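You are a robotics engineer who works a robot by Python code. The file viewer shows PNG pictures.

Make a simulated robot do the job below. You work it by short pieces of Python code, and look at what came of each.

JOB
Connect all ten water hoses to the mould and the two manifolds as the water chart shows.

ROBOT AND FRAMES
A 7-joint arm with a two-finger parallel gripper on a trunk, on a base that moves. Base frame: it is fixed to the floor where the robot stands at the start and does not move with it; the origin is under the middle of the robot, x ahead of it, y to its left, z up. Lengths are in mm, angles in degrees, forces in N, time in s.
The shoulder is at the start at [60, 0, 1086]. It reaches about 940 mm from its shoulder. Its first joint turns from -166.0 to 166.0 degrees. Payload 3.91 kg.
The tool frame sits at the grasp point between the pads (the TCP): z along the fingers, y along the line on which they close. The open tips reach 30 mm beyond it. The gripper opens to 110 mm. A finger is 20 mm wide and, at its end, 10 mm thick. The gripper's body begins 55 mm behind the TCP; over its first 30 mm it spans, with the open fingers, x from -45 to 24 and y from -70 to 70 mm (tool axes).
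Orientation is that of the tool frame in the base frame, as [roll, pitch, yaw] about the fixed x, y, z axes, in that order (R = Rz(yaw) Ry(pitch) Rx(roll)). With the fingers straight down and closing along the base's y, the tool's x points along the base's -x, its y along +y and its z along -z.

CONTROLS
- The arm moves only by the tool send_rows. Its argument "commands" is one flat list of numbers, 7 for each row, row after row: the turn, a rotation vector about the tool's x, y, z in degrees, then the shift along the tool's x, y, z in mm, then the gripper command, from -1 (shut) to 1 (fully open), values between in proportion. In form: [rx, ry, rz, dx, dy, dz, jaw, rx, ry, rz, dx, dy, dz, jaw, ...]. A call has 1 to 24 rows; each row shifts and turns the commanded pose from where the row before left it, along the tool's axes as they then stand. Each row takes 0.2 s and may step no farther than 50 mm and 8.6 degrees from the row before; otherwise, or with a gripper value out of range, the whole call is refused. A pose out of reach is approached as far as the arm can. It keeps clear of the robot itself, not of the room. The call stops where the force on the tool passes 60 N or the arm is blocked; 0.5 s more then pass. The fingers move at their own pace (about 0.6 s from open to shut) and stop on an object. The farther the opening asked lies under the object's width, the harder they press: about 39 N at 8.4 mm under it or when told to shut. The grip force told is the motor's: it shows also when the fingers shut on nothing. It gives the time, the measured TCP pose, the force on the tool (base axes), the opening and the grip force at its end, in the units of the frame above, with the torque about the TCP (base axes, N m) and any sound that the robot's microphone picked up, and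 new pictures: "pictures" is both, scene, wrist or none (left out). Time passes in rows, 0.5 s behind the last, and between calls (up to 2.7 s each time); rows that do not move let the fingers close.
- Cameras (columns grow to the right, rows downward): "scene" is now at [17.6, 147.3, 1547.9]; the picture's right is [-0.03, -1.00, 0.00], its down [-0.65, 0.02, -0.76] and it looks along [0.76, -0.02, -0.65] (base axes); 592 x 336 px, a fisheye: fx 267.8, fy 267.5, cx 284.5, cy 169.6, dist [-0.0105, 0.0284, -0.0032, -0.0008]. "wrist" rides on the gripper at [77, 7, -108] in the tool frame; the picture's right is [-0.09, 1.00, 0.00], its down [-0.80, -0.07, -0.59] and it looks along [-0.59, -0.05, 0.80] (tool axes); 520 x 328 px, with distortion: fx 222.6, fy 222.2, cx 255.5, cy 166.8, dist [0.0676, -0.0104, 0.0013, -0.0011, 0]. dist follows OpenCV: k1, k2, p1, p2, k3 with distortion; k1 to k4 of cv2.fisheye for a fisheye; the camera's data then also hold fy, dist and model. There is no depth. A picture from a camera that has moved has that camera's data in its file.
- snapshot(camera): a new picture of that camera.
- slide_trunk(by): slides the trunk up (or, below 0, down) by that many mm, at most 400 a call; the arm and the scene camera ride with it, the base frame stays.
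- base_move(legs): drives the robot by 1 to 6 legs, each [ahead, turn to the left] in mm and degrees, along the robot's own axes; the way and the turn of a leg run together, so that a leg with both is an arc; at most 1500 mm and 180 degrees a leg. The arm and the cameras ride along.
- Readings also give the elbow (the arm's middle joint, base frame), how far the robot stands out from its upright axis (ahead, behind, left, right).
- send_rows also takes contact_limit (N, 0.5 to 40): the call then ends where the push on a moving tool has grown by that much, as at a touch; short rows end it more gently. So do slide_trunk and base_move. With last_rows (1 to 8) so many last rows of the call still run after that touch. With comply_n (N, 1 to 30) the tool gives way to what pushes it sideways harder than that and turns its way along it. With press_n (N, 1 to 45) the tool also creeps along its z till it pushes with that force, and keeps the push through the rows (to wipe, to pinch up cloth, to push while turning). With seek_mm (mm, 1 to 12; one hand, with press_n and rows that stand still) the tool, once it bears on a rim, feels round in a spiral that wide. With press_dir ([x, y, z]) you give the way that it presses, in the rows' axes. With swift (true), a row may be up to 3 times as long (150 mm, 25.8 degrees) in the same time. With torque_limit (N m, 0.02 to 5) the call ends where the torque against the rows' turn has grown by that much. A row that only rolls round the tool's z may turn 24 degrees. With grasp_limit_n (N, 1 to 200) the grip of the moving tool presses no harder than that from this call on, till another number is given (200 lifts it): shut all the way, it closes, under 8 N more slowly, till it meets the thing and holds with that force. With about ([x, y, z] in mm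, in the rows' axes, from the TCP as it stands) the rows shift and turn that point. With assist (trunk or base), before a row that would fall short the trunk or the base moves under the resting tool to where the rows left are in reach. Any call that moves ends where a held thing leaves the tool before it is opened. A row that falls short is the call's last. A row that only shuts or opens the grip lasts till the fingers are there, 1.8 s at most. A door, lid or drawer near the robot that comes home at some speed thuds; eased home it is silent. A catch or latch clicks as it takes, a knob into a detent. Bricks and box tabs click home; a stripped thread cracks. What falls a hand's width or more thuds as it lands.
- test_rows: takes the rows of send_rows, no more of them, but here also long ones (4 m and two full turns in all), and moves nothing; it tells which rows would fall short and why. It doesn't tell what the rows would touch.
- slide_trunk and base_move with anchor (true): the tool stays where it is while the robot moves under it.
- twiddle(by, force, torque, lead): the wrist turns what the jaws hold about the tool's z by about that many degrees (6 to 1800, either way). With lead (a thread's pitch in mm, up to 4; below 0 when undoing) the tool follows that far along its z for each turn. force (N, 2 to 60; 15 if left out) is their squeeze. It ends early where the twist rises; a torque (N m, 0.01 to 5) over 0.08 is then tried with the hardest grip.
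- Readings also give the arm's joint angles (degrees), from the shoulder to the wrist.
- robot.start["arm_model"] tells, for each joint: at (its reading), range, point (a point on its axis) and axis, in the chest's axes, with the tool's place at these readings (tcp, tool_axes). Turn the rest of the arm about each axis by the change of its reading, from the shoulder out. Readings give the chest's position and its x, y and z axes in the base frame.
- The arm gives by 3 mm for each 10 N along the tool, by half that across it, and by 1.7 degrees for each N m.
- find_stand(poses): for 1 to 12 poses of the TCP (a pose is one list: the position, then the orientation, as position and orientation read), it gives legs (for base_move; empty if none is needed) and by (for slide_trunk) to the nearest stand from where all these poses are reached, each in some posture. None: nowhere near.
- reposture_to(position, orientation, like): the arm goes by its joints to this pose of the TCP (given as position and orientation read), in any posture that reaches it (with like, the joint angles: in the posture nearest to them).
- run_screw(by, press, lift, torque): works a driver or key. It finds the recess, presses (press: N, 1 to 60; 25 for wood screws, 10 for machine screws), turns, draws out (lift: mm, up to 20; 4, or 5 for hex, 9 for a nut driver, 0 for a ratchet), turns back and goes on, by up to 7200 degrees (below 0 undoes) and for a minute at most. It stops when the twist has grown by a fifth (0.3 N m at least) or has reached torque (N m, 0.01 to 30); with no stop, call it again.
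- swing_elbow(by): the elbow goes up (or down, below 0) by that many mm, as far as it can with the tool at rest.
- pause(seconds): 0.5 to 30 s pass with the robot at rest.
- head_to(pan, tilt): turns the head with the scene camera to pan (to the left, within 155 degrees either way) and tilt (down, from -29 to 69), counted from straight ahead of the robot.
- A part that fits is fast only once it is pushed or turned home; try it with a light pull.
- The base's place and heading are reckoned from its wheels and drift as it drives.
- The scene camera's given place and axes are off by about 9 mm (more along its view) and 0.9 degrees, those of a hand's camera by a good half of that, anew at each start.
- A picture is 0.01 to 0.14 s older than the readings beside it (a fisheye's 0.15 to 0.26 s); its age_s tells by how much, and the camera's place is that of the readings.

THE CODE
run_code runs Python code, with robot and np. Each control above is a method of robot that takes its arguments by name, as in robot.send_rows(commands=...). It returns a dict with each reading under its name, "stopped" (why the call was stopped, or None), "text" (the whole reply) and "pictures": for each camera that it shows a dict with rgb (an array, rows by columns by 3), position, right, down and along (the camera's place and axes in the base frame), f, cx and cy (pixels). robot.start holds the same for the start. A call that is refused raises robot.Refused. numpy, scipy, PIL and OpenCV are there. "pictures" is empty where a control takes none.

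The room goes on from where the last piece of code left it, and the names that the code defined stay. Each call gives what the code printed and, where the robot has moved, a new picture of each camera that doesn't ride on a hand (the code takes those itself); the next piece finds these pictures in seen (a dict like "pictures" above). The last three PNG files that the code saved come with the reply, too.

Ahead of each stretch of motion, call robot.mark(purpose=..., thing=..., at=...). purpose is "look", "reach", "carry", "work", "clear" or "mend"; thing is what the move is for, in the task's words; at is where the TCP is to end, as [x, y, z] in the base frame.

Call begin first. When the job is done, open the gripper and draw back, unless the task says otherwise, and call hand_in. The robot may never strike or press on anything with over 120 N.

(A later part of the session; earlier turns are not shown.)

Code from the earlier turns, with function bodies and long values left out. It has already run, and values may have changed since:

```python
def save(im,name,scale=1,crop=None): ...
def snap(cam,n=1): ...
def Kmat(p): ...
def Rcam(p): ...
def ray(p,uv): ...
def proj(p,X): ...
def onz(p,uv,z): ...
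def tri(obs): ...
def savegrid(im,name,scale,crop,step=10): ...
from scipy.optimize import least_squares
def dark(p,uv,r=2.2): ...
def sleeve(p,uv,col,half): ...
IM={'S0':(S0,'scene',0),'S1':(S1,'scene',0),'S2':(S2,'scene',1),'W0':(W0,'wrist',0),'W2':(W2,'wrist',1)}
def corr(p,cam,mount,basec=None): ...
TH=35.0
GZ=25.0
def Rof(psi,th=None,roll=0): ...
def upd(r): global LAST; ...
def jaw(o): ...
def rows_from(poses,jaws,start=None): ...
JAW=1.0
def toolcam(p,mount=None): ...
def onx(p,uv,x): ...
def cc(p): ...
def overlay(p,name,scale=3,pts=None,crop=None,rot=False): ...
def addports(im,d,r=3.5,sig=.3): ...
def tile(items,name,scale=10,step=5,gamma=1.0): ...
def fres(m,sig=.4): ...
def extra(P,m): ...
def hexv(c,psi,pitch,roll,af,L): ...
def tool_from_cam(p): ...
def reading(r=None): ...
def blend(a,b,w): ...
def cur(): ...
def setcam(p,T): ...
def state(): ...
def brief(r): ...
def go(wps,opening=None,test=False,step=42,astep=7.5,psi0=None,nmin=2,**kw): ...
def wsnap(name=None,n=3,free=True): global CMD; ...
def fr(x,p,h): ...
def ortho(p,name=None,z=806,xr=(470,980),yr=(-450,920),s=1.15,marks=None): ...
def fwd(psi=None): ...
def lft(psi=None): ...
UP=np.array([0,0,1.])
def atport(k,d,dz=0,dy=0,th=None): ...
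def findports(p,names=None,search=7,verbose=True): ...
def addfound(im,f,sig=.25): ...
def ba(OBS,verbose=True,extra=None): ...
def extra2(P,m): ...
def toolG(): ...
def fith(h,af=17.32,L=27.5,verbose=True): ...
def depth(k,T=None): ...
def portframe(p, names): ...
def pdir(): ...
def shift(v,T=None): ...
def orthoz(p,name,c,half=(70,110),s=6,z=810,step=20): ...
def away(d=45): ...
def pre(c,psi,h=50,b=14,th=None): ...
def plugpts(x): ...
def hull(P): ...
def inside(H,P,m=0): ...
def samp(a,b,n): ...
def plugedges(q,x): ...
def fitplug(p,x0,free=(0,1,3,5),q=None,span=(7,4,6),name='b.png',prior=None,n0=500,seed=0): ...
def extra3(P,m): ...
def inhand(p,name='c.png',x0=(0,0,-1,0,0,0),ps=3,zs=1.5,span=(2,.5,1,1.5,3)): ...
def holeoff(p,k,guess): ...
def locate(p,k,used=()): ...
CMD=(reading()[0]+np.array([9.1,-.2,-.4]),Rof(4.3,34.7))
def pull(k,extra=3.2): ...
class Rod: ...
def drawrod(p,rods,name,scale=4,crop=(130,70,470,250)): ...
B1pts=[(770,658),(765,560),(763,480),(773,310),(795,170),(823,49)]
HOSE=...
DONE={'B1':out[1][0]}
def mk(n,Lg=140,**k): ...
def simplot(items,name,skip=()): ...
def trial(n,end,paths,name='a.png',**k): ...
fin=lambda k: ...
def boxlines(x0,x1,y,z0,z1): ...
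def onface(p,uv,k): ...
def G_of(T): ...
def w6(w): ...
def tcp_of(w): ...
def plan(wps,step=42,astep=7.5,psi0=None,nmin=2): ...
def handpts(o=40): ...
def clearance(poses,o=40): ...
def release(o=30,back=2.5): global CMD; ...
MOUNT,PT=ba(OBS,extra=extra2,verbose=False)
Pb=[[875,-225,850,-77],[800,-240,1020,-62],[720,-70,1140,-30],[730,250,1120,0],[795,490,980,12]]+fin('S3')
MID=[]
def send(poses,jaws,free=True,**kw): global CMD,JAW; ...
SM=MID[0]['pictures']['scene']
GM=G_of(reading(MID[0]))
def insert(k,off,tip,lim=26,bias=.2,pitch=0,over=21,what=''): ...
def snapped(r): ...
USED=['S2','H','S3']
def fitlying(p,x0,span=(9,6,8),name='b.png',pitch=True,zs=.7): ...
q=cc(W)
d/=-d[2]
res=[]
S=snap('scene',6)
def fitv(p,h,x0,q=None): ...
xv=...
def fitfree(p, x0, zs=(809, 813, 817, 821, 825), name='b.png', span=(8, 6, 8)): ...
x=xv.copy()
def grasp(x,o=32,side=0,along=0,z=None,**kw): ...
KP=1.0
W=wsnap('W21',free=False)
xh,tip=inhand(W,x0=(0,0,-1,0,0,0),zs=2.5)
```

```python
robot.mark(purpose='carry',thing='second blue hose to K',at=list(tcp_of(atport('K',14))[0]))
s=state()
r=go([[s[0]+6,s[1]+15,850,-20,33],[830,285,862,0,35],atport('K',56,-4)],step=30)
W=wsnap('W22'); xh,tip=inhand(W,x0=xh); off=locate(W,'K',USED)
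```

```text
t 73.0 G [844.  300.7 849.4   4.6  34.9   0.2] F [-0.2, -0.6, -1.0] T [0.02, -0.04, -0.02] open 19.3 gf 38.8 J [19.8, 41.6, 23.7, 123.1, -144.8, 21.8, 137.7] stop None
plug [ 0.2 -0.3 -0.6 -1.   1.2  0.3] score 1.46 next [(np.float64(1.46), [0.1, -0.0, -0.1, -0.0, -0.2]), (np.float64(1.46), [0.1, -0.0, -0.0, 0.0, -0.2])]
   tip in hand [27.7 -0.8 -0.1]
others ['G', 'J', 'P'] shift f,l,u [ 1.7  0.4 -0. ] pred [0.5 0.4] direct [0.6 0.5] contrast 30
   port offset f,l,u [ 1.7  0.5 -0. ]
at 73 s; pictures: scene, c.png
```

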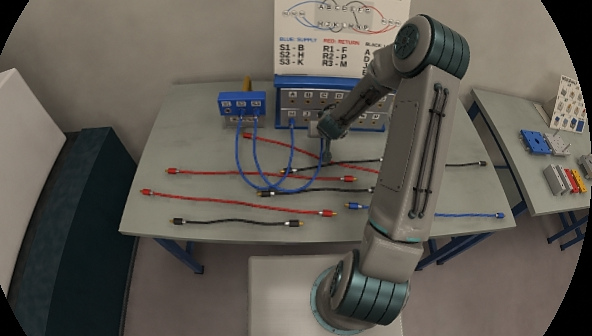

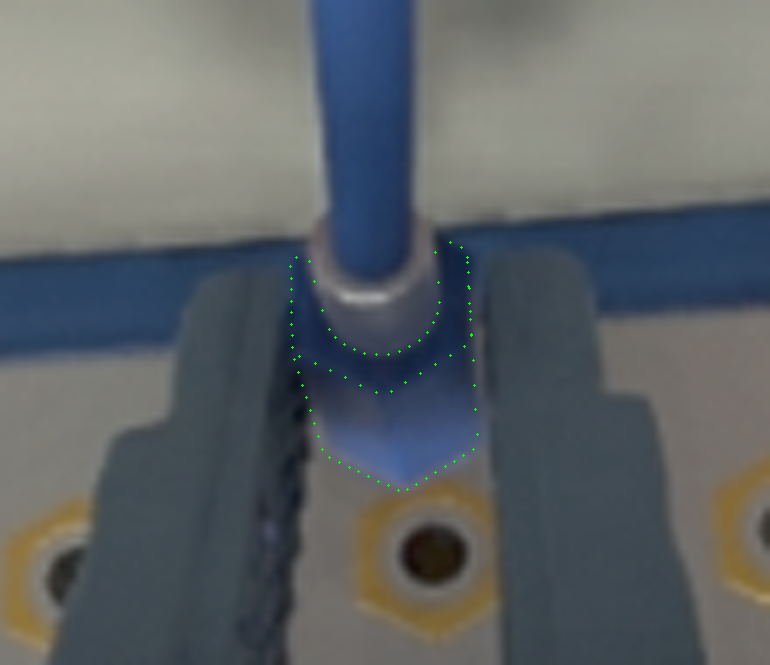

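```python
r=insert('K',off,np.array([28,-.4,-.7]))
if snapped(r): r=pull('K',3.6)
W=wsnap('W23',free=False); tile([(W['rgb'],(180,105,340,200))],'b.png',6,5,.7)
S=snap('scene',5); ortho(S,'a.png');
```

```text
t 75.7 G [870.2 304.3 853.5   4.7  33.8   0. ] F [-6.2, -1.3, -0.5] T [-0.04, 0.19, 0.0] open 19.3 gf 39.2 J [15.6, 41.9, 19.5, 117.5, -138.0, 16.4, 132.3] stop stopped in row 9: the force on the tool changed by as much as was asked; the commanded pose now lies on the row's line, as far along as the tool got
   > stopped in row 9: the force on the tool changed by as much as was asked; the commanded pose now lies on the row's line, as far along as the tool got
   off by [-25.1  -0.8  -1.5]
aim dy,dz 0.9 0.9 now [30.9  2.1 -0.9] in by -4.5 (home is about 11.5)
at 76 s; pictures: scene, b.png, a.png
```

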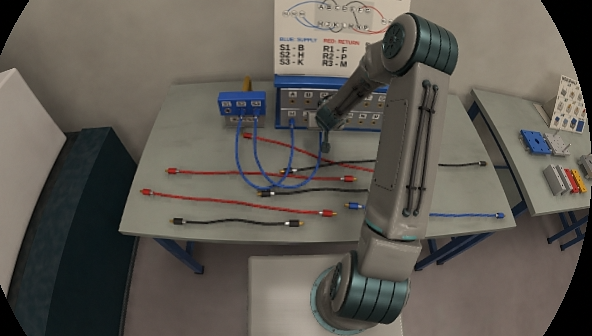

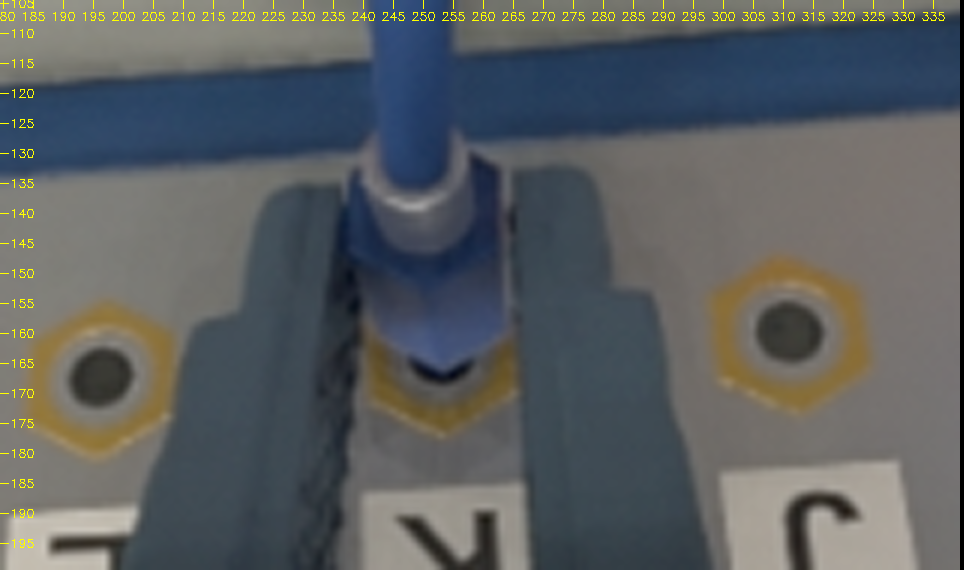

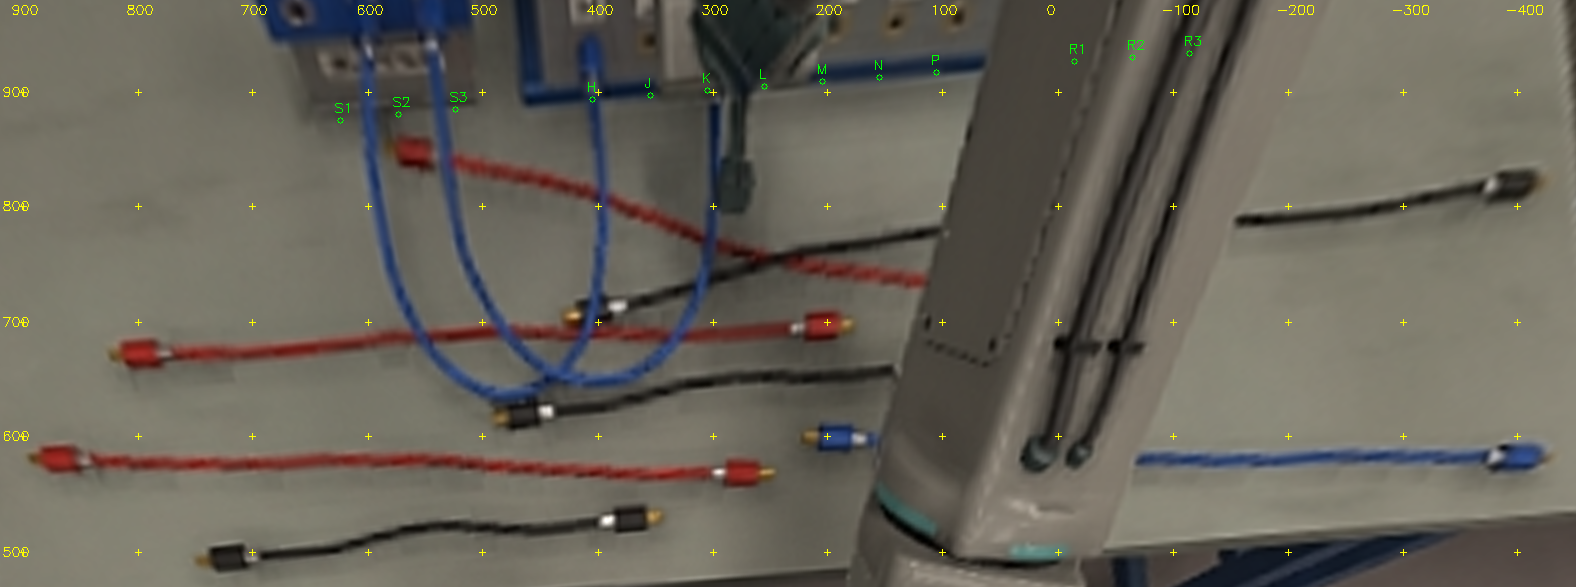

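```python
def portG(p,k,used):
    o=locate(p,k,used); X=PT[k]+o@np.array([fwd(),lft(),UP]); P_,R_=p['tcp']
    return Rof(0)@(R_.T@(X-P_)-np.array([0,0,GZ]))
print('K in plug frame',portG(W,'K',USED+['K'])); xh2,tip2=inhand(W,x0=xh,ps=4)
for n,k,u in (('W9','S2',['S2']),('W10','S2',['S2']),('W14','H',['H','S2']),('W15','H',['H','S2']),('W19','S3',['H','S2','S3'])):
    print(n,portG(IM[n][0],k,u))
for n,x0 in(('W9',(0,0,-1,0,0,0)),('W10',(0,0,-1,0,0,0)),('W15',(-1,0,-3.5,0,0,0)),('W19',(0,0,-1,0,0,0))): inhand(IM[n][0],None,x0=x0)
```

```text
others ['J', 'L', 'M', 'P'] shift f,l,u [ 2.  -0.1 -0.2] pred [0.  0.6] direct [0.1 0.9] contrast 12
   port offset f,l,u [ 2.  -0.1 -0. ]
K in plug frame [32.  -1.7  0.9]
plug [ 0.9 -0.2 -1.1 -1.2  1.7  0.7] score 1.59 next [(np.float64(1.59), [-0.2, -0.0, 0.1, -0.0, -0.1]), (np.float64(1.59), [-0.4, 0.0, 0.2, -0.0, -0.1])]
   tip in hand [28.4 -0.7 -0.3]
others ['H', 'J', 'S1', 'S3'] shift f,l,u [ 1.7 -0.5 -0.6] pred [-0.4  0. ] direct [-0.3 -0.1] contrast 9
   port offset f,l,u [ 1.7 -0.5 -0.6]
W9 [29.8 -0.5  0.7]
others ['H', 'S1'] shift f,l,u [1.1 0.2 1.1] pred [0.3 1.6] direct [-1.8 -1.3] contrast 5
   port offset f,l,u [1.1 0.2 1.1]
W10 [16.2 -0.1 -2.1]
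others ['D', 'J', 'K', 'L', 'S3'] shift f,l,u [ 0.6 -0.2  0.5] pred [-0.1  0.7] direct [-3.1  1. ] contrast 7
   port offset f,l,u [ 0.6 -0.2  0.5]
W14 [16.5 -0.1 -4.6]
others ['D', 'J', 'K', 'L', 'S3'] shift f,l,u [ 1.6  0.6 -0.2] pred [0.7 0.6] direct [ 1.5 -2.3] contrast 6
   port offset f,l,u [ 1.6  0.6 -0.2]
W15 [13.8 -0.1 -4.7]
others ['J', 'S1'] shift f,l,u [ 1.4  0.1 -0.2] pred [0.2 0.3] direct [ 1.3 -2.6] contrast 5
   port offset f,l,u [ 1.4  0.1 -0.2]
W19 [17.1 -0.1 -1.1]
plug [-1.   0.2 -0.8  0.5  1.  59.4] score 1.48 next [(np.float64(1.48), [0.0, -0.0, -0.0, -0.0, -0.1]), (np.float64(1.48), [-0.0, 0.0, 0.0, -0.0, -0.1])]
   tip in hand [26.5  0.4 -0.3]
plug [-1.1  0.1 -1.1 -0.   0.3  0.4] score 1.36 next [(np.float64(1.36), [0.1, 0.0, 0.1, 0.3, 0.3]), (np.float64(1.36), [-0.6, -0.0, 0.2, 0.0, 0.0])]
   tip in hand [26.4  0.1 -1. ]
plug [-2.   0.1 -3.7 -0.5 -0.4 31.6] score 1.36 next [(np.float64(1.36), [0.1, -0.0, -0.0, 0.0, 0.1]), (np.float64(1.33), [1.4, -0.1, -0.6, 0.0, -0.2])]
   tip in hand [25.5 -0.2 -3.9]
plug [-0.6 -0.  -0.2 -0.7  0.4  6.4] score 1.33 next [(np.float64(1.33), [0.3, 0.1, -0.2, 0.2, -0.2]), (np.float64(1.33), [0.4, 0.1, -0.2, 0.2, -0.4])]
   tip in hand [26.9 -0.3 -0. ]
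at 76 s; pictures: c.png
```

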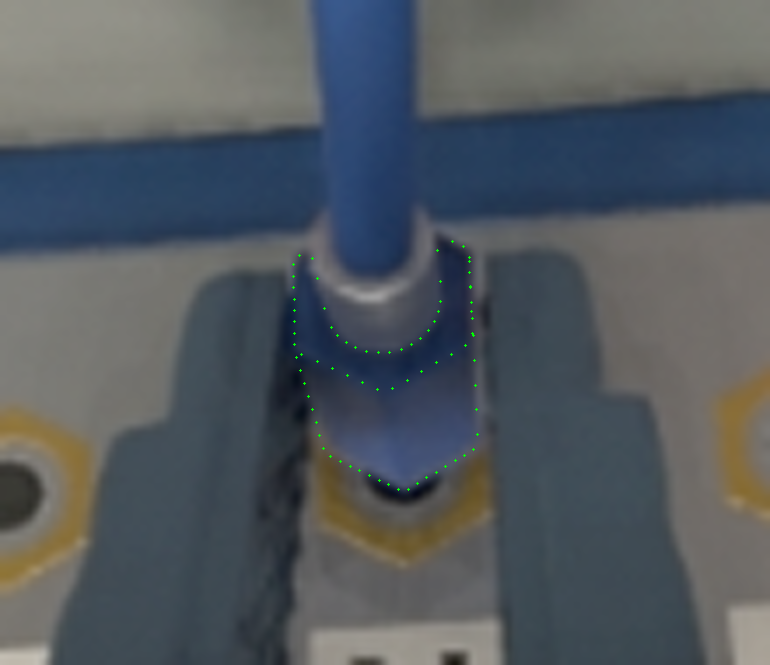

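```python
def online(poses,start,T):
    P=[start]+list(poses); best=None
    for a,b in zip(P[:-1],P[1:]):
        d=b[0]-a[0]; w=float(np.clip((T[0]-a[0])@d/(d@d+1e-9),0,1)); c=blend(a,b,w); e=np.linalg.norm(c[0]-T[0])
        if best is None or e<best[0]: best=(e,c)
    return best[1]
def send(poses,jaws,free=True,**kw):
    global CMD,JAW
    start=CMD; rows=rows_from(poses,jaws); nch=int(np.ceil(len(rows)/24)); JAW=jaws[-1]; MID.clear()
    for c,ch in enumerate(np.array_split(np.arange(len(rows)),nch)):
        k2=dict(kw)
        if c<nch-1: k2['pictures']='scene'
        r=upd(robot.send_rows(commands=[float(x) for i in ch for x in rows[i]],**k2))
        if c<nch-1: MID.append(r)
        if r['stopped']: break
    T=reading(r); e=np.linalg.norm(T[0]-poses[-1][0]); F=np.linalg.norm(r['contact_force'])
    if r['stopped'] and "row's line" in r['stopped']: CMD=online(poses,start,T)
    elif r['stopped'] or 'press_n' in kw or 'comply_n' in kw: CMD=T
    elif F>2.5 or not free: CMD=poses[-1]
    else: CMD=blend(poses[-1],T,.25 if e<5 else .8)
    brief(r)
    if e>3.5: print('   off by',T[0]-poses[-1][0])
    return r
CMD=tcp_of(atport('K',30.9,.9,.9))
robot.mark(purpose='mend',thing='line the plug up with K',at=list(tcp_of(atport('K',36))[0]))
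r=send([tcp_of(atport('K',35,1.2,.7)),tcp_of(atport('K',36,2.0,.1))],[-1,-1],free=False)
W=wsnap('W24',free=False); print(G_of(W['tcp']),'K in plug frame',portG(W,'K',USED+['K']))
tile([(W['rgb'],(180,105,340,200))],'b.png',6,5,.7)
```

```text
t 76.5 G [868.1 302.7 856.2   4.7  35.    0. ] F [0.7, -0.8, -0.6] T [0.0, -0.05, -0.02] open 19.3 gf 39.0 J [17.8, 42.0, 21.7, 118.7, -140.2, 18.5, 133.4] stop None
others ['J', 'L', 'M', 'P'] shift f,l,u [ 1.1  0.4 -0.3] pred [0.5 0.1] direct [1.  0.4] contrast 7
   port offset f,l,u [ 1.1  0.4 -0.3]
[868.  302.1 855.9   4.9  35.   -0.1] K in plug frame [34.3  0.3 -1.8]
at 76 s; pictures: scene, b.png
```

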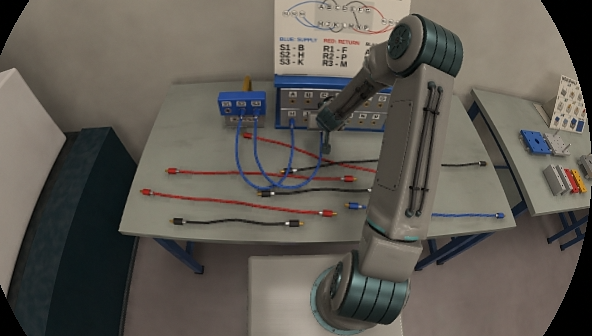

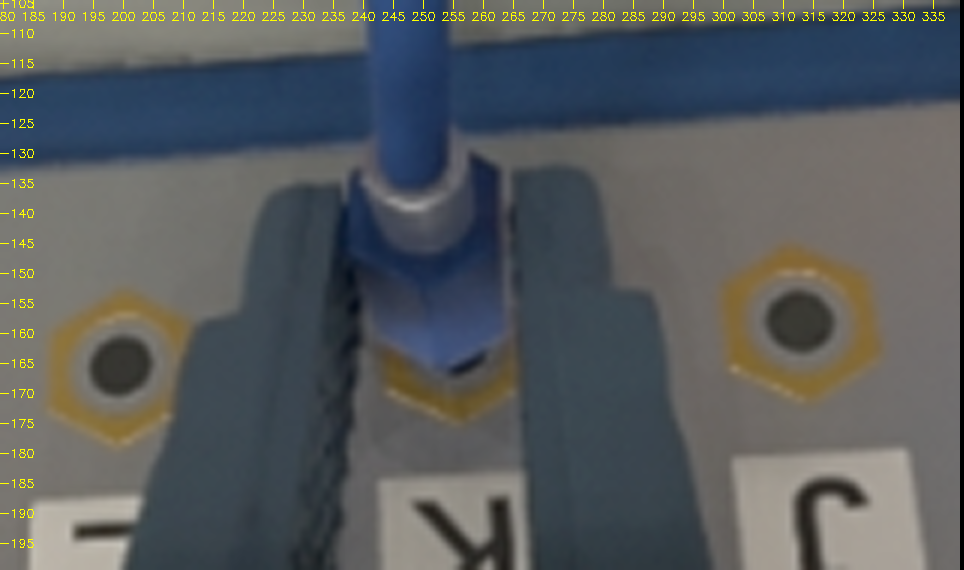

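```python
robot.mark(purpose='work',thing='push the plug into K',at=list(tcp_of(atport('K',15))[0]))
r=send([tcp_of(atport('K',d,2.0,.3)) for d in (33.5,31,28,24,20,16,12,8,5.5)],[-1]*9,free=False,contact_limit=26)
print(depth('K'))
if snapped(r): r=pull('K',3.6)
W=wsnap('W25',free=False); tile([(W['rgb'],(180,105,340,200))],'b.png',6,5,.7)
```

```text
t 79.0 G [884.9 303.3 855.8   4.6  34.1   0.1] F [-5.1, 1.1, 1.6] T [-0.02, 0.11, 0.05] open 19.3 gf 39.4 J [14.6, 42.4, 18.3, 115.0, -135.1, 14.8, 129.7] stop stopped in row 9: the force on the tool changed by as much as was asked; the commanded pose now lies on the row's line, as far along as the tool got
   > heard: snap
   > stopped in row 9: the force on the tool changed by as much as was asked; the commanded pose now lies on the row's line, as far along as the tool got
   off by [-10.4  -1.2  -0.4]
[16.3 -0.1  1.4]
t 79.8 G [884.8 303.3 855.5   4.7  34.9   0.1] F [0.6, 1.0, -2.9] T [0.02, 0.11, 0.08] open 19.3 gf 39.0 J [16.3, 42.8, 20.3, 115.6, -136.8, 16.6, 130.5] stop None
   > mean force: [1.44, 0.2, -2.64]
   off by [ 3.5 -0.2 -0.9]
pull: depth 16.3 -> [16.4 -0.1  1.1]
at 80 s; pictures: scene, b.png
```

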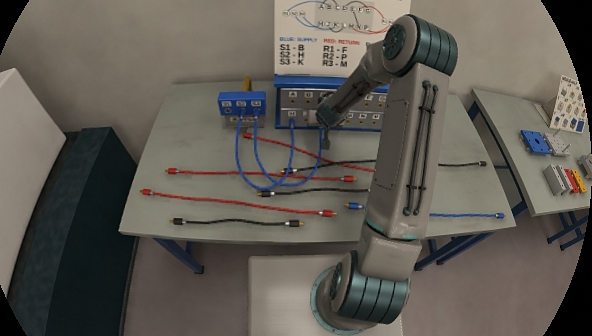

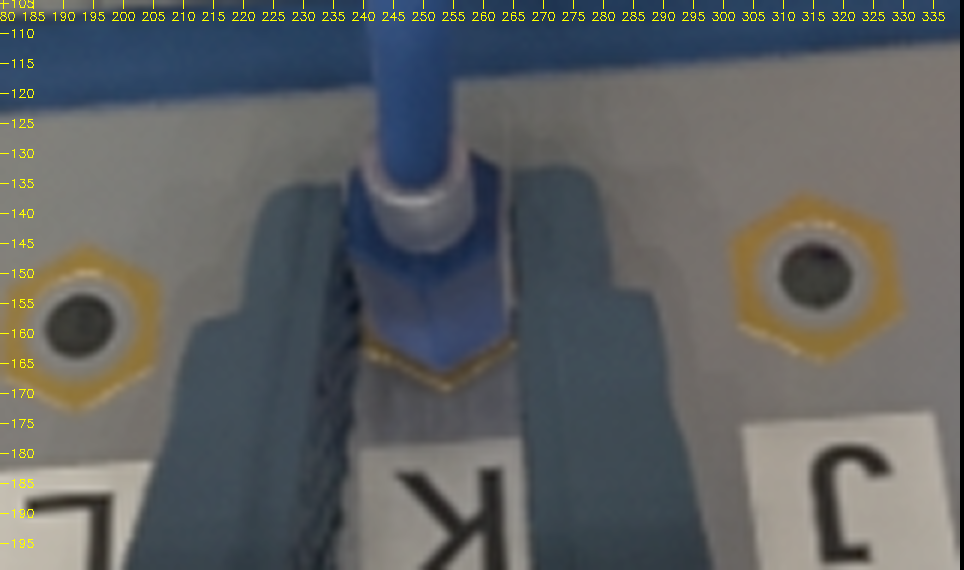

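```python
r=send([shift(-fwd()*2.5)]*3,[-1]*3,free=False); print(depth('K')); USED.append('K')
# tune the hose model
obs_mid=np.array([(1127,432),(1112,510),(1090,600),(1055,675),(1010,730),(960,760),(910,762),(860,742),(810,698),(770,648),(745,615),(725,585)])/4+[150,0]-.4
qm=cc(SM)
def polyd(P,U):
    a,b=U[:-1],U[1:]; d=b-a; t=np.clip(np.einsum('pij,ij->pi',P[:,None]-a[None],d)/(d*d).sum(1),0,1); return np.linalg.norm(a[None]+t[...,None]*d[None]-P[:,None],axis=2).min(1)
for Lg,Wp,mu in [(150,150,.6),(150,60,.6),(170,100,.6),(170,200,.6),(170,100,1.),(190,150,1.),(150,60,1.)]:
    R=mk('B2',Lg=Lg,Wp=Wp,mu=mu); R.run(1,Pb[:3]+[list(GM[:4])]); e=polyd(obs_mid,proj(qm,R.x)); tm=R.tail(0)
    R.run(1,Pb[3:]); 
    R1=Rod(B1pts,616,Lg=Lg,Wp=Wp,mu=mu); R1.run(0,[[775,665,850,89],[790,695,890,80],[795,635,900,35],atport('S2',58,-6),atport('S2',14)])
    print(Lg,Wp,mu,'mid err',e.mean().round(1),tm[[0,1,3]],'end',R.tail(0)[[0,1,3]],'B1',R1.tail(1)[[0,1,3]])
print(onz(qm,obs_mid[-2:],809))
```

```text
t 80.5 G [883.  304.  855.8   4.7  35.2  -0. ] F [6.2, 0.2, -3.1] T [-0.02, -0.03, 0.05] open 19.3 gf 38.7 J [16.6, 42.8, 20.8, 115.8, -137.2, 17.3, 130.7] stop None
   > mean force: [6.76, 0.19, -2.85]
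   off by [ 4.1  0.8 -0.7]
[18.2  0.7  1.3]
150 150 0.6 mid err 4.1 [829.3 250.1  29. ] end [818.7 195.  -23.9] B1 [818.5 120.5 -61.4]
150 60 0.6 mid err 4.2 [828.8 239.6  26. ] end [771.7 133.6 -49.4] B1 [820.1 115.9 -64.2]
170 100 0.6 mid err 3.4 [819.  256.9  22. ] end [756.4 146.3 -50.8] B1 [816.1 124.  -57. ]
170 200 0.6 mid err 4.1 [822.5 262.9  23.1] end [802.9 199.  -29. ] B1 [818.4 125.1 -56.1]
170 100 1.0 mid err 4.4 [824.5 264.7  22.9] end [808.  206.5 -25.9] B1 [816.7 117.1 -70. ]
190 150 1.0 mid err 5.3 [818.8 271.1  20.3] end [803.  220.3 -24.8] B1 [817.8 124.2 -56.8]
150 60 1.0 mid err 4.5 [832.1 251.9  29.2] end [813.3 181.4 -27.4] B1 [808.6 117.  -83.7]
[[792.2 244.6 809. ]
 [823.5 261.3 809. ]]
at 81 s; pictures: scene
```

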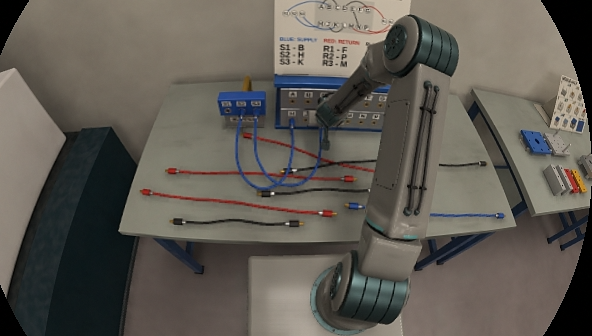

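```python
PAR=dict(Lg=170,Wp=100,mu=1.0)
R=mk('B2',**PAR); R.run(1,Pb); R.run(0,[[810,230,850,-20],[830,285,862,0]]+fin('K')); DONE['B2']=R.x.copy(); HOSE.pop('B2')
P1=[[795,30,880,-78],[815,20,1000,-50],[850,90,1100,10],[830,190,1060,65],[805,320,920,65],[825,350,875,25]]+fin('J')
P2=[[795,30,880,-78],[815,20,1000,-50],[850,90,1100,10],[850,200,1040,50],[840,330,910,40]]+fin('J')
P3=[[795,30,880,-78],[815,20,1000,-50],[850,90,1090,10],[840,220,1020,35],[835,335,910,20]]+fin('J')
P4=[[795,30,880,-78],[815,20,1000,-50],[840,90,1100,20],[815,190,1060,85],[800,320,920,80],[815,355,875,35]]+fin('J')
it=trial('K3',1,[P1,P2,P3,P4],**PAR)
```

```text
[ 670.   116.1  809.4 -107.3   -1.8] tail zmax 855 xmin 611 xmax 731
[ 659.4  122.4  809.4 -110.6   -2. ] tail zmax 855 xmin 611 xmax 720
[ 627.3  146.3  809.5 -121.4   -2.3] tail zmax 845 xmin 611 xmax 720
[698.  102.7 809.3 -98.7  -1.5] tail zmax 855 xmin 600 xmax 795
at 81 s; pictures: none, as the robot has not moved
```

View /workdir/runs/start0/a.png

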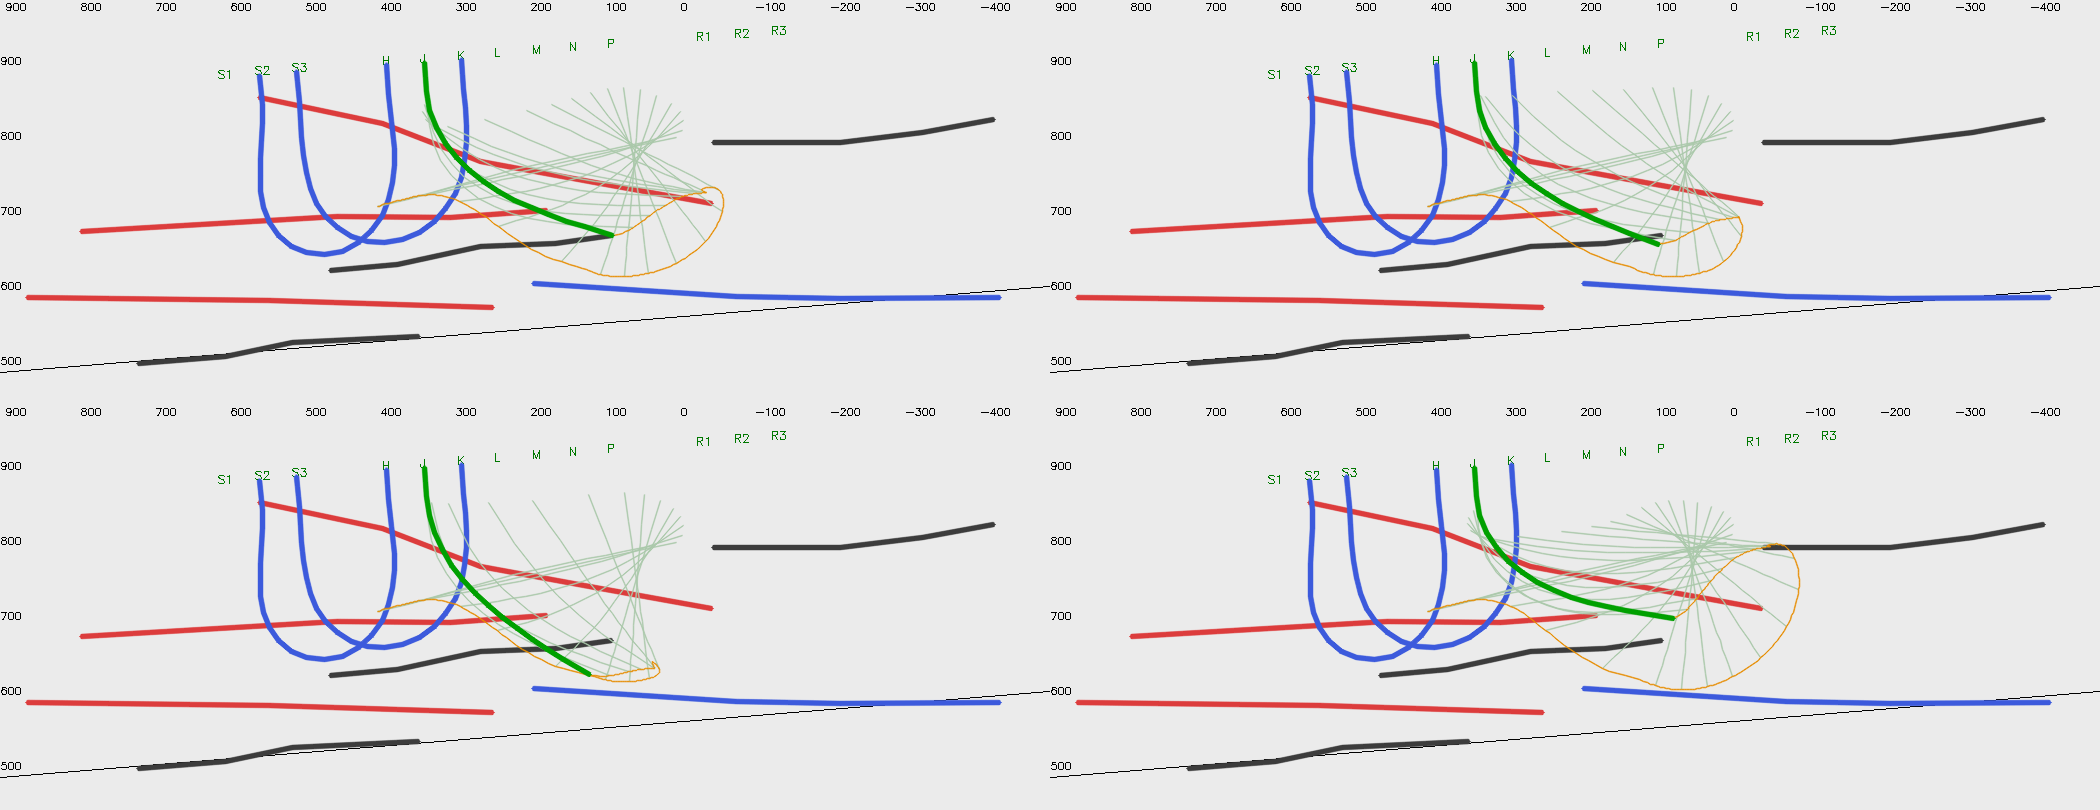

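```python
Q1=[[796,20,860,-78],[803,-20,990,-76],[812,20,1110,-72],[825,190,1125,-65],[835,265,1020,-55],[838,255,900,-30]]+fin('L')
Q2=[[796,20,860,-78],[803,-20,990,-76],[815,20,1110,-65],[835,170,1120,-45],[840,245,1000,-30],[842,250,890,-10]]+fin('L')
it=trial('K3',1,[Q1,Q2],**PAR)
for R,log,e in it:
    print(np.array([np.r_[X[-1],X[0],X[:,2].min()] for X in log[::10]]).round())
```

```text
[639.2 450.9 809.4 117.6  -1.9] tail zmax 880 xmin 633 xmax 744
[580.1 380.9 809.6 142.3  -2.6] tail zmax 875 xmin 550 xmax 740
[[ 793.   49.  810.  705.  416.  811.  804.]
 [ 799.    5.  863.  717.  370.  809.  809.]
 [ 803.  -22.  928.  727.  324.  809.  809.]
 [ 807.  -33.  997.  736.  273.  809.  809.]
 [ 812.  -16. 1077.  743.  223.  831.  831.]
 [ 818.   19. 1113.  738.  255.  868.  868.]
 [ 824.   91. 1121.  733.  323.  876.  876.]
 [ 830.  168. 1125.  726.  395.  880.  880.]
 [ 837.  222. 1093.  716.  442.  848.  848.]
 [ 843.  253. 1021.  685.  493.  809.  809.]
 [ 847.  251.  954.  664.  526.  808.  808.]
 [ 850.  248.  901.  657.  536.  809.  809.]
 [ 854.  249.  876.  654.  528.  809.  809.]
 [ 858.  251.  859.  643.  503.  809.  809.]
 [ 872.  252.  854.  636.  486.  809.  809.]]
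[[ 793.   49.  810.  705.  416.  811.  804.]
 [ 799.    5.  863.  717.  370.  809.  809.]
 [ 803.  -22.  928.  727.  324.  809.  809.]
 [ 807.  -33.  997.  736.  273.  809.  809.]
 [ 814.  -16. 1077.  732.  219.  832.  832.]
 [ 824.   20. 1112.  710.  242.  867.  867.]
 [ 836.   95. 1118.  687.  295.  873.  873.]
 [ 845.  165. 1119.  666.  339.  874.  874.]
 [ 849.  213. 1070.  649.  365.  825.  825.]
 [ 852.  239.  995.  592.  403.  809.  809.]
 [ 855.  245.  920.  555.  426.  809.  809.]
 [ 858.  249.  871.  550.  429.  809.  809.]
 [ 878.  253.  854.  557.  410.  809.  809.]]
at 81 s; pictures: none, as the robot has not moved
```

View /workdir/runs/start0/a.png

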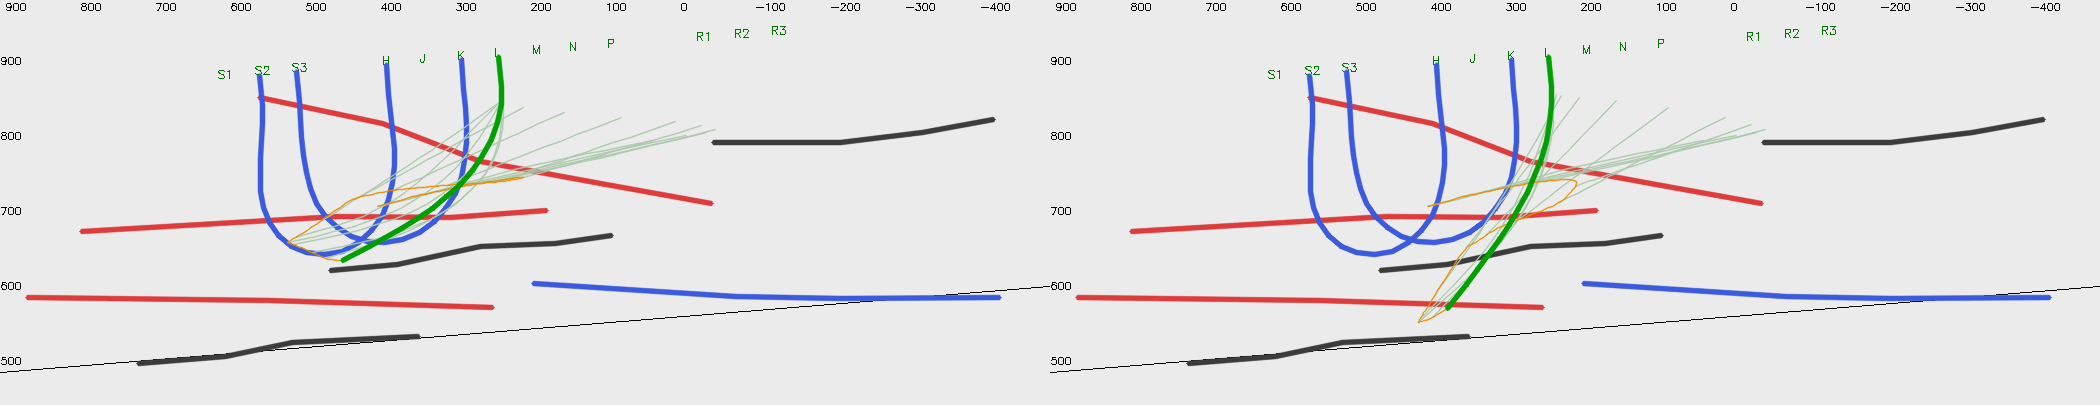

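```python
P1=[[675,105,870,-78],[730,85,990,-55],[820,100,1095,0],[845,200,1050,45],[838,330,915,42]]+fin('J')
P2=[[675,105,870,-78],[730,85,990,-55],[810,110,1095,5],[830,210,1050,50],[828,332,915,50]]+fin('J')
it=trial('K2',1,[P1,P2],**PAR)+trial('K2',1,[P2],Lg=185,Wp=80,mu=.9)+trial('K2',1,[P2],Lg=155,Wp=130,mu=1.)
simplot(it,'a.png',skip=('K2',))
for R,log,e in it[1:2]:
    print(np.array([np.r_[X[-1],X[0],X[:,2].min()] for X in log[::8]]).round())
```

```text
[ 652.9  126.6  809.5 -112.7   -2.1] tail zmax 850 xmin 573 xmax 676
[ 651.5  127.6  809.5 -113.2   -2.1] tail zmax 850 xmin 563 xmax 677
[ 598.3  176.8  810.1 -131.8   -4.3] tail zmax 880 xmin 529 xmax 655
[ 663.7  117.8  809.1 -111.1   -0.6] tail zmax 825 xmin 599 xmax 666
[[ 666.  105.  810.  619.  480.  811.  804.]
 [ 676.   93.  863.  621.  462.  809.  809.]
 [ 697.   82.  919.  622.  433.  809.  809.]
 [ 726.   74.  971.  620.  387.  809.  809.]
 [ 747.   74. 1003.  610.  347.  809.  809.]
 [ 766.   78. 1029.  589.  296.  809.  809.]
 [ 783.   83. 1052.  570.  220.  810.  810.]
 [ 798.   89. 1072.  563.  178.  827.  827.]
 [ 810.   97. 1086.  564.  144.  841.  841.]
 [ 820.  106. 1094.  569.  109.  849.  849.]
 [ 827.  117. 1094.  580.   75.  850.  850.]
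 [ 832.  135. 1089.  600.   40.  845.  845.]
 [ 836.  161. 1080.  631.   16.  835.  835.]
 [ 838.  190. 1067.  662.   11.  822.  822.]
 [ 839.  219. 1051.  676.   23.  809.  809.]
 [ 839.  257. 1020.  675.   22.  809.  809.]
 [ 838.  304.  969.  675.   20.  809.  809.]
 [ 837.  338.  924.  675.   24.  809.  809.]
 [ 838.  347.  902.  675.   26.  809.  809.]
 [ 841.  349.  883.  674.   33.  809.  809.]
 [ 845.  349.  868.  668.   50.  809.  809.]
 [ 850.  349.  858.  658.   72.  809.  809.]
 [ 859.  352.  854.  651.   88.  809.  809.]]
at 81 s; pictures: none, as the robot has not moved
```

View /workdir/runs/start0/a.png

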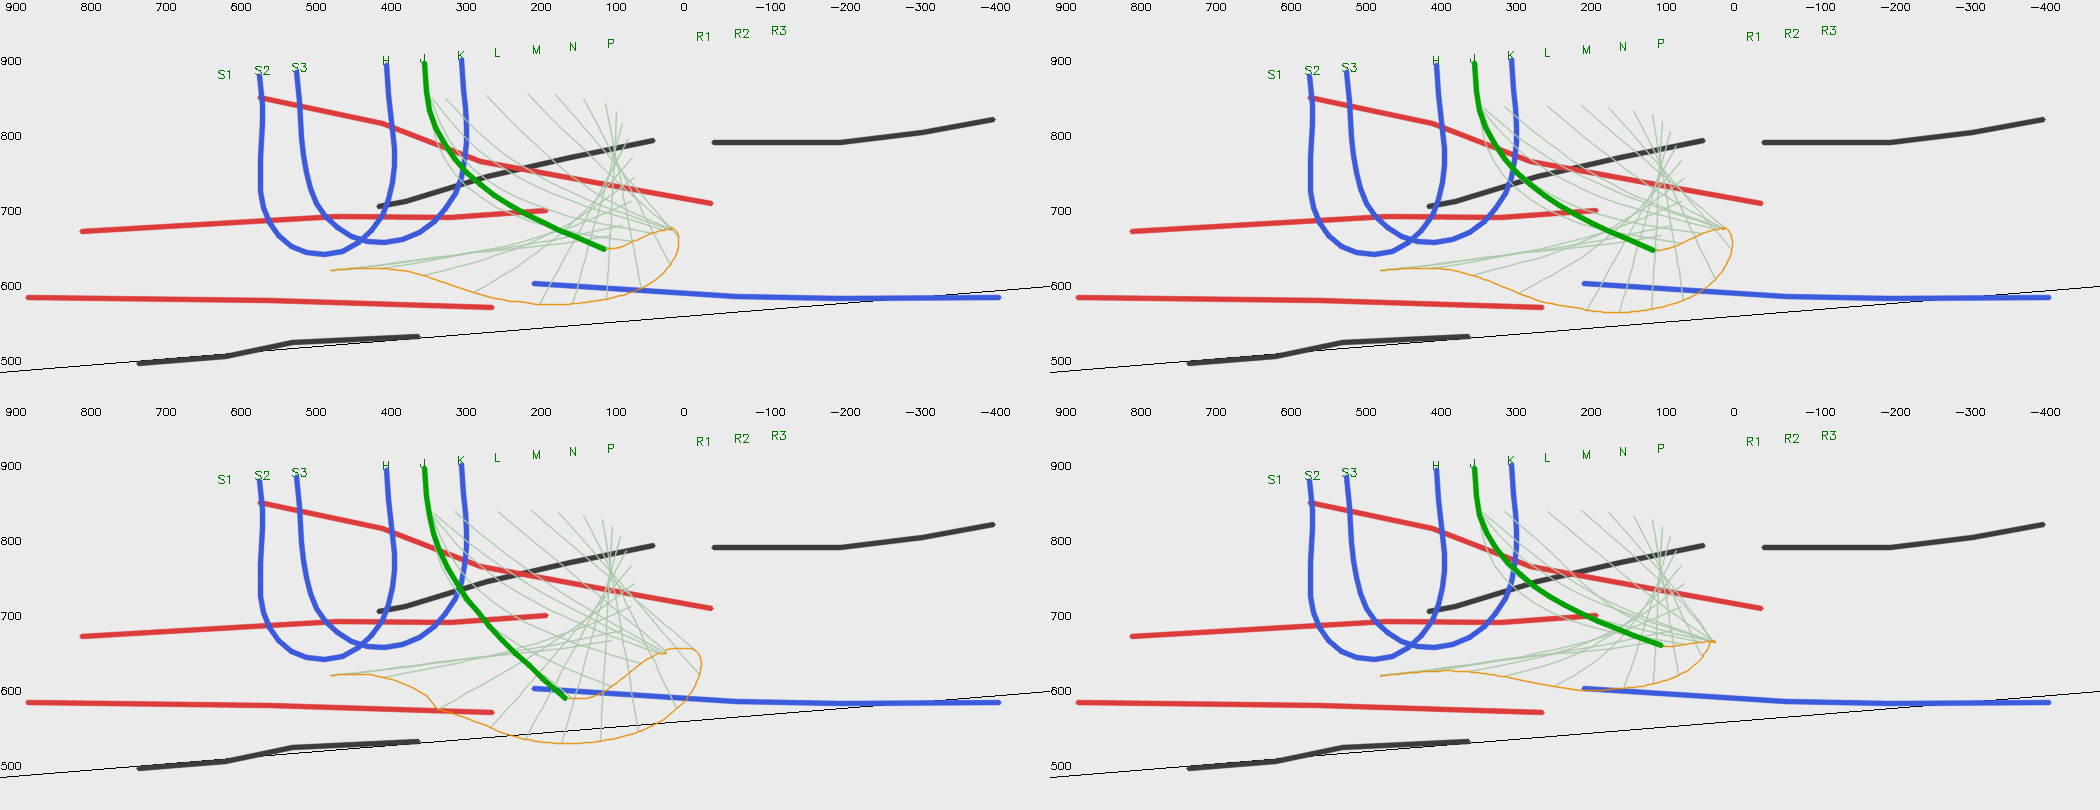

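```python
release(back=4.5)
robot.mark(purpose='reach',thing='black hose for J-L, first plug',at=list(tcp_of([664,119,811,-80,35])[0]))
wps=[away(55),[780,240,930,-25,35],[680,150,900,-70,35],pre((664,119),-80)]
print(clearance(plan(wps))); go(wps,test=True)
r=go(wps,opening=36)
W=wsnap('W26'); x=fitlying(W,[664,119,809,-80,0,0]); overlay(W,'a.png',2,pts={})
```

```text
t 81.3 G [884.2 304.6 857.4   4.7  35.2  -0. ] F [-0.8, 0.6, 0.9] T [-0.04, -0.01, 0.01] open 30.1 gf 0.0 J [16.3, 42.8, 20.5, 115.6, -136.8, 17.0, 130.4] stop None
{'mould': (17, 0), 'chart': (87, 0), 'blue': (147, 0), 'red': (243, 5), 'redfoot': (266, 5)}
15 every row is in reach
t 84.8 G [663.9 133.5 860.5 -79.9  35.1  -0.1] F [1.3, 0.1, -1.3] T [-0.01, 0.02, -0.03] open 36.2 gf 0.1 J [7.5, 33.0, 5.4, 136.9, -83.4, 38.0, 162.8] stop None
plug [659.4 118.3 809.2 -83.   -1.2   0.7] score 2.60 next [(np.float64(2.6), [-0.0, -0.3, -0.1, -0.1, 0.0]), (np.float64(2.59), [-0.0, 0.3, 0.3, 0.0, 0.0])]
at 85 s; pictures: scene, b.png, a.png
```

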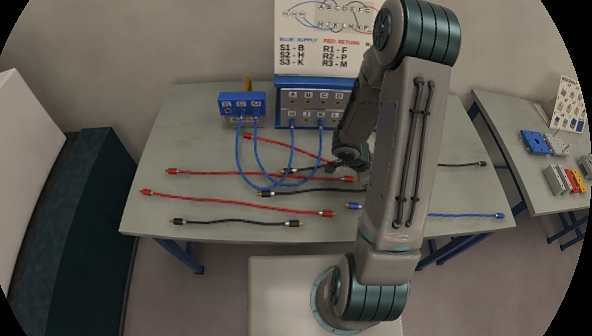

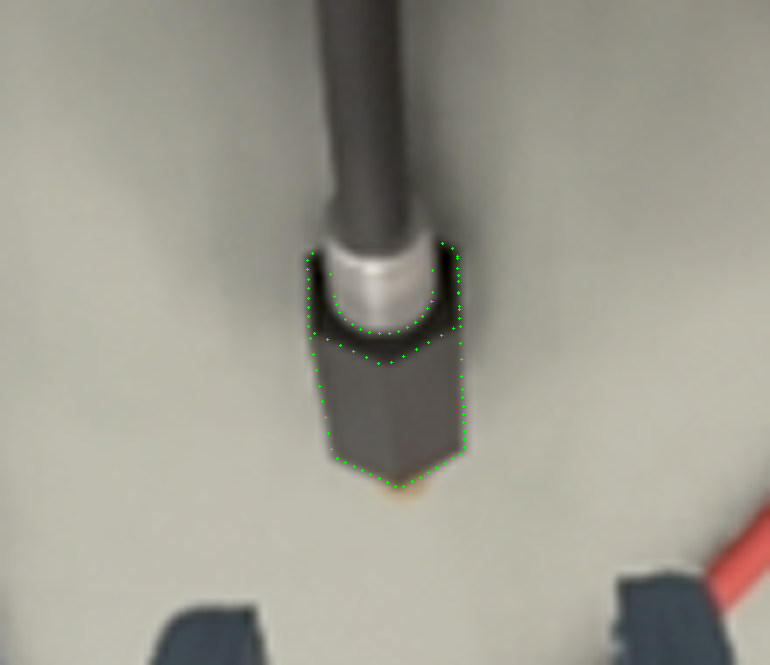

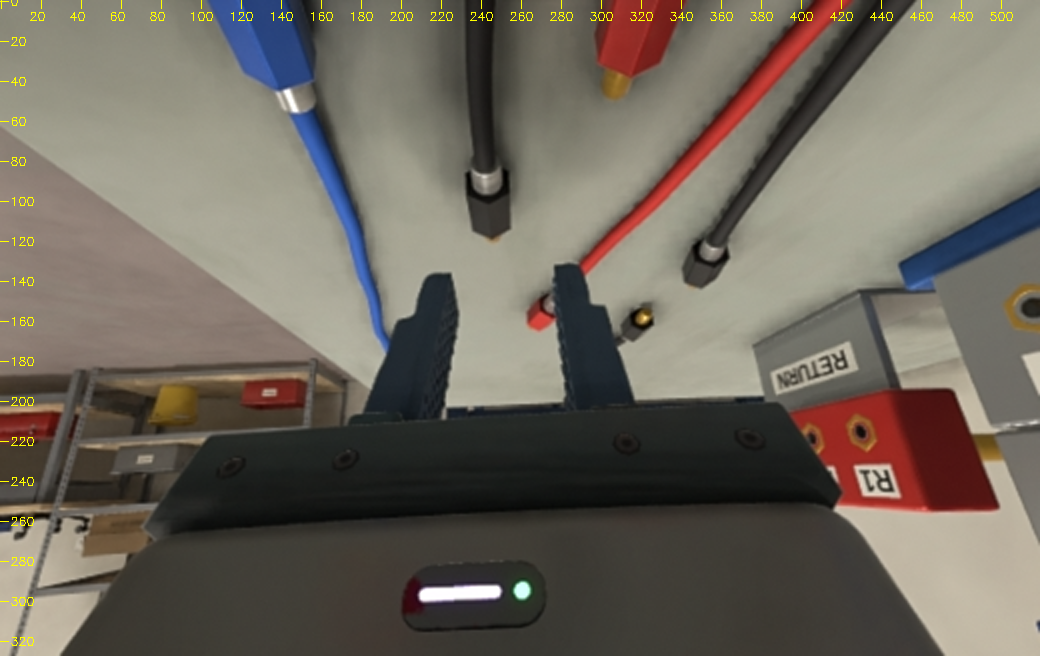

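```python
x[4]=0
r=grasp(x,o=34,z=811.0)
W=wsnap('W27',free=False); xh,tip=inhand(W,x0=(0,0,-1.5,0,0,0),zs=2)
HOSE['K2']=[(617,480),(625,390),(649,280),(652,180),(661,104)]
P2=[[665,105,870,-82],[690,60,990,-78],[740,60,1085,-55],[815,110,1105,10],[828,215,1050,58],[824,332,918,55]]+fin('J')
it=trial('K2',1,[P2],**PAR)
for R,log,e in it: print(np.array([np.r_[X[-1],X[0],X[:,2].min()] for X in log[::8]]).round())
wps=P2[:-2]+[[832,349,872,22],atport('J',56,-4)]; print(clearance(plan(wps),20)); go(wps,test=True)
```

```text
t 86.8 G [659.7 117.9 810.8 -83.   35.2  -0. ] F [0.5, 0.5, -0.1] T [-0.04, -0.02, -0.03] open 19.2 gf 38.9 J [27.1, 45.0, 24.1, 134.8, -95.5, 51.6, 172.6] stop None
   > mean force: [-0.17, 0.06, 0.47]
plug [-1.3 -0.1 -1.2 -0.9 -0.7  0.2] score 2.07 next [(np.float64(2.07), [-0.1, -0.0, 0.0, 0.1, -0.4]), (np.float64(2.07), [1.2, -0.1, -0.4, 0.0, 0.1])]
   tip in hand [26.2 -0.6 -1.6]
[ 661.5  121.1  809.4 -110.    -1.9] tail zmax 860 xmin 567 xmax 702
[[ 661.  104.  810.  616.  479.  811.  804.]
 [ 666.   93.  864.  618.  463.  809.  809.]
 [ 675.   72.  917.  623.  427.  809.  809.]
 [ 686.   50.  969.  629.  379.  809.  809.]
 [ 704.   46. 1018.  635.  334.  809.  809.]
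 [ 731.   47. 1067.  621.  272.  822.  822.]
 [ 752.   49. 1087.  601.  248.  842.  842.]
 [ 770.   53. 1092.  586.  223.  848.  848.]
 [ 786.   60. 1097.  575.  196.  852.  852.]
 [ 800.   70. 1100.  569.  167.  856.  856.]
 [ 812.   82. 1103.  567.  137.  858.  858.]
 [ 821.   95. 1104.  571.  107.  860.  860.]
 [ 828.  109. 1105.  579.   77.  860.  860.]
 [ 831.  125. 1103.  593.   47.  859.  859.]
 [ 834.  146. 1096.  619.   16.  852.  852.]
 [ 835.  170. 1084.  654.   -4.  840.  840.]
 [ 835.  197. 1069.  687.   -5.  825.  825.]
 [ 835.  225. 1051.  701.    9.  809.  809.]
 [ 835.  263. 1018.  700.    7.  809.  809.]
 [ 833.  309.  966.  700.    7.  809.  809.]
 [ 832.  341.  924.  699.   13.  809.  809.]
 [ 833.  347.  903.  699.   15.  809.  809.]
 [ 836.  350.  885.  697.   23.  809.  809.]
 [ 841.  349.  870.  690.   39.  809.  809.]
 [ 847.  349.  860.  677.   61.  809.  809.]
 [ 854.  350.  855.  666.   78.  809.  809.]
 [ 897.  355.  854.  657.  107.  809.  809.]]
{'mould': (45, 35), 'chart': (70, 27), 'blue': (116, 35), 'red': (194, 18), 'redfoot': (250, 3)}
36 every row is in reach
at 87 s; pictures: scene, c.png, a.png
```

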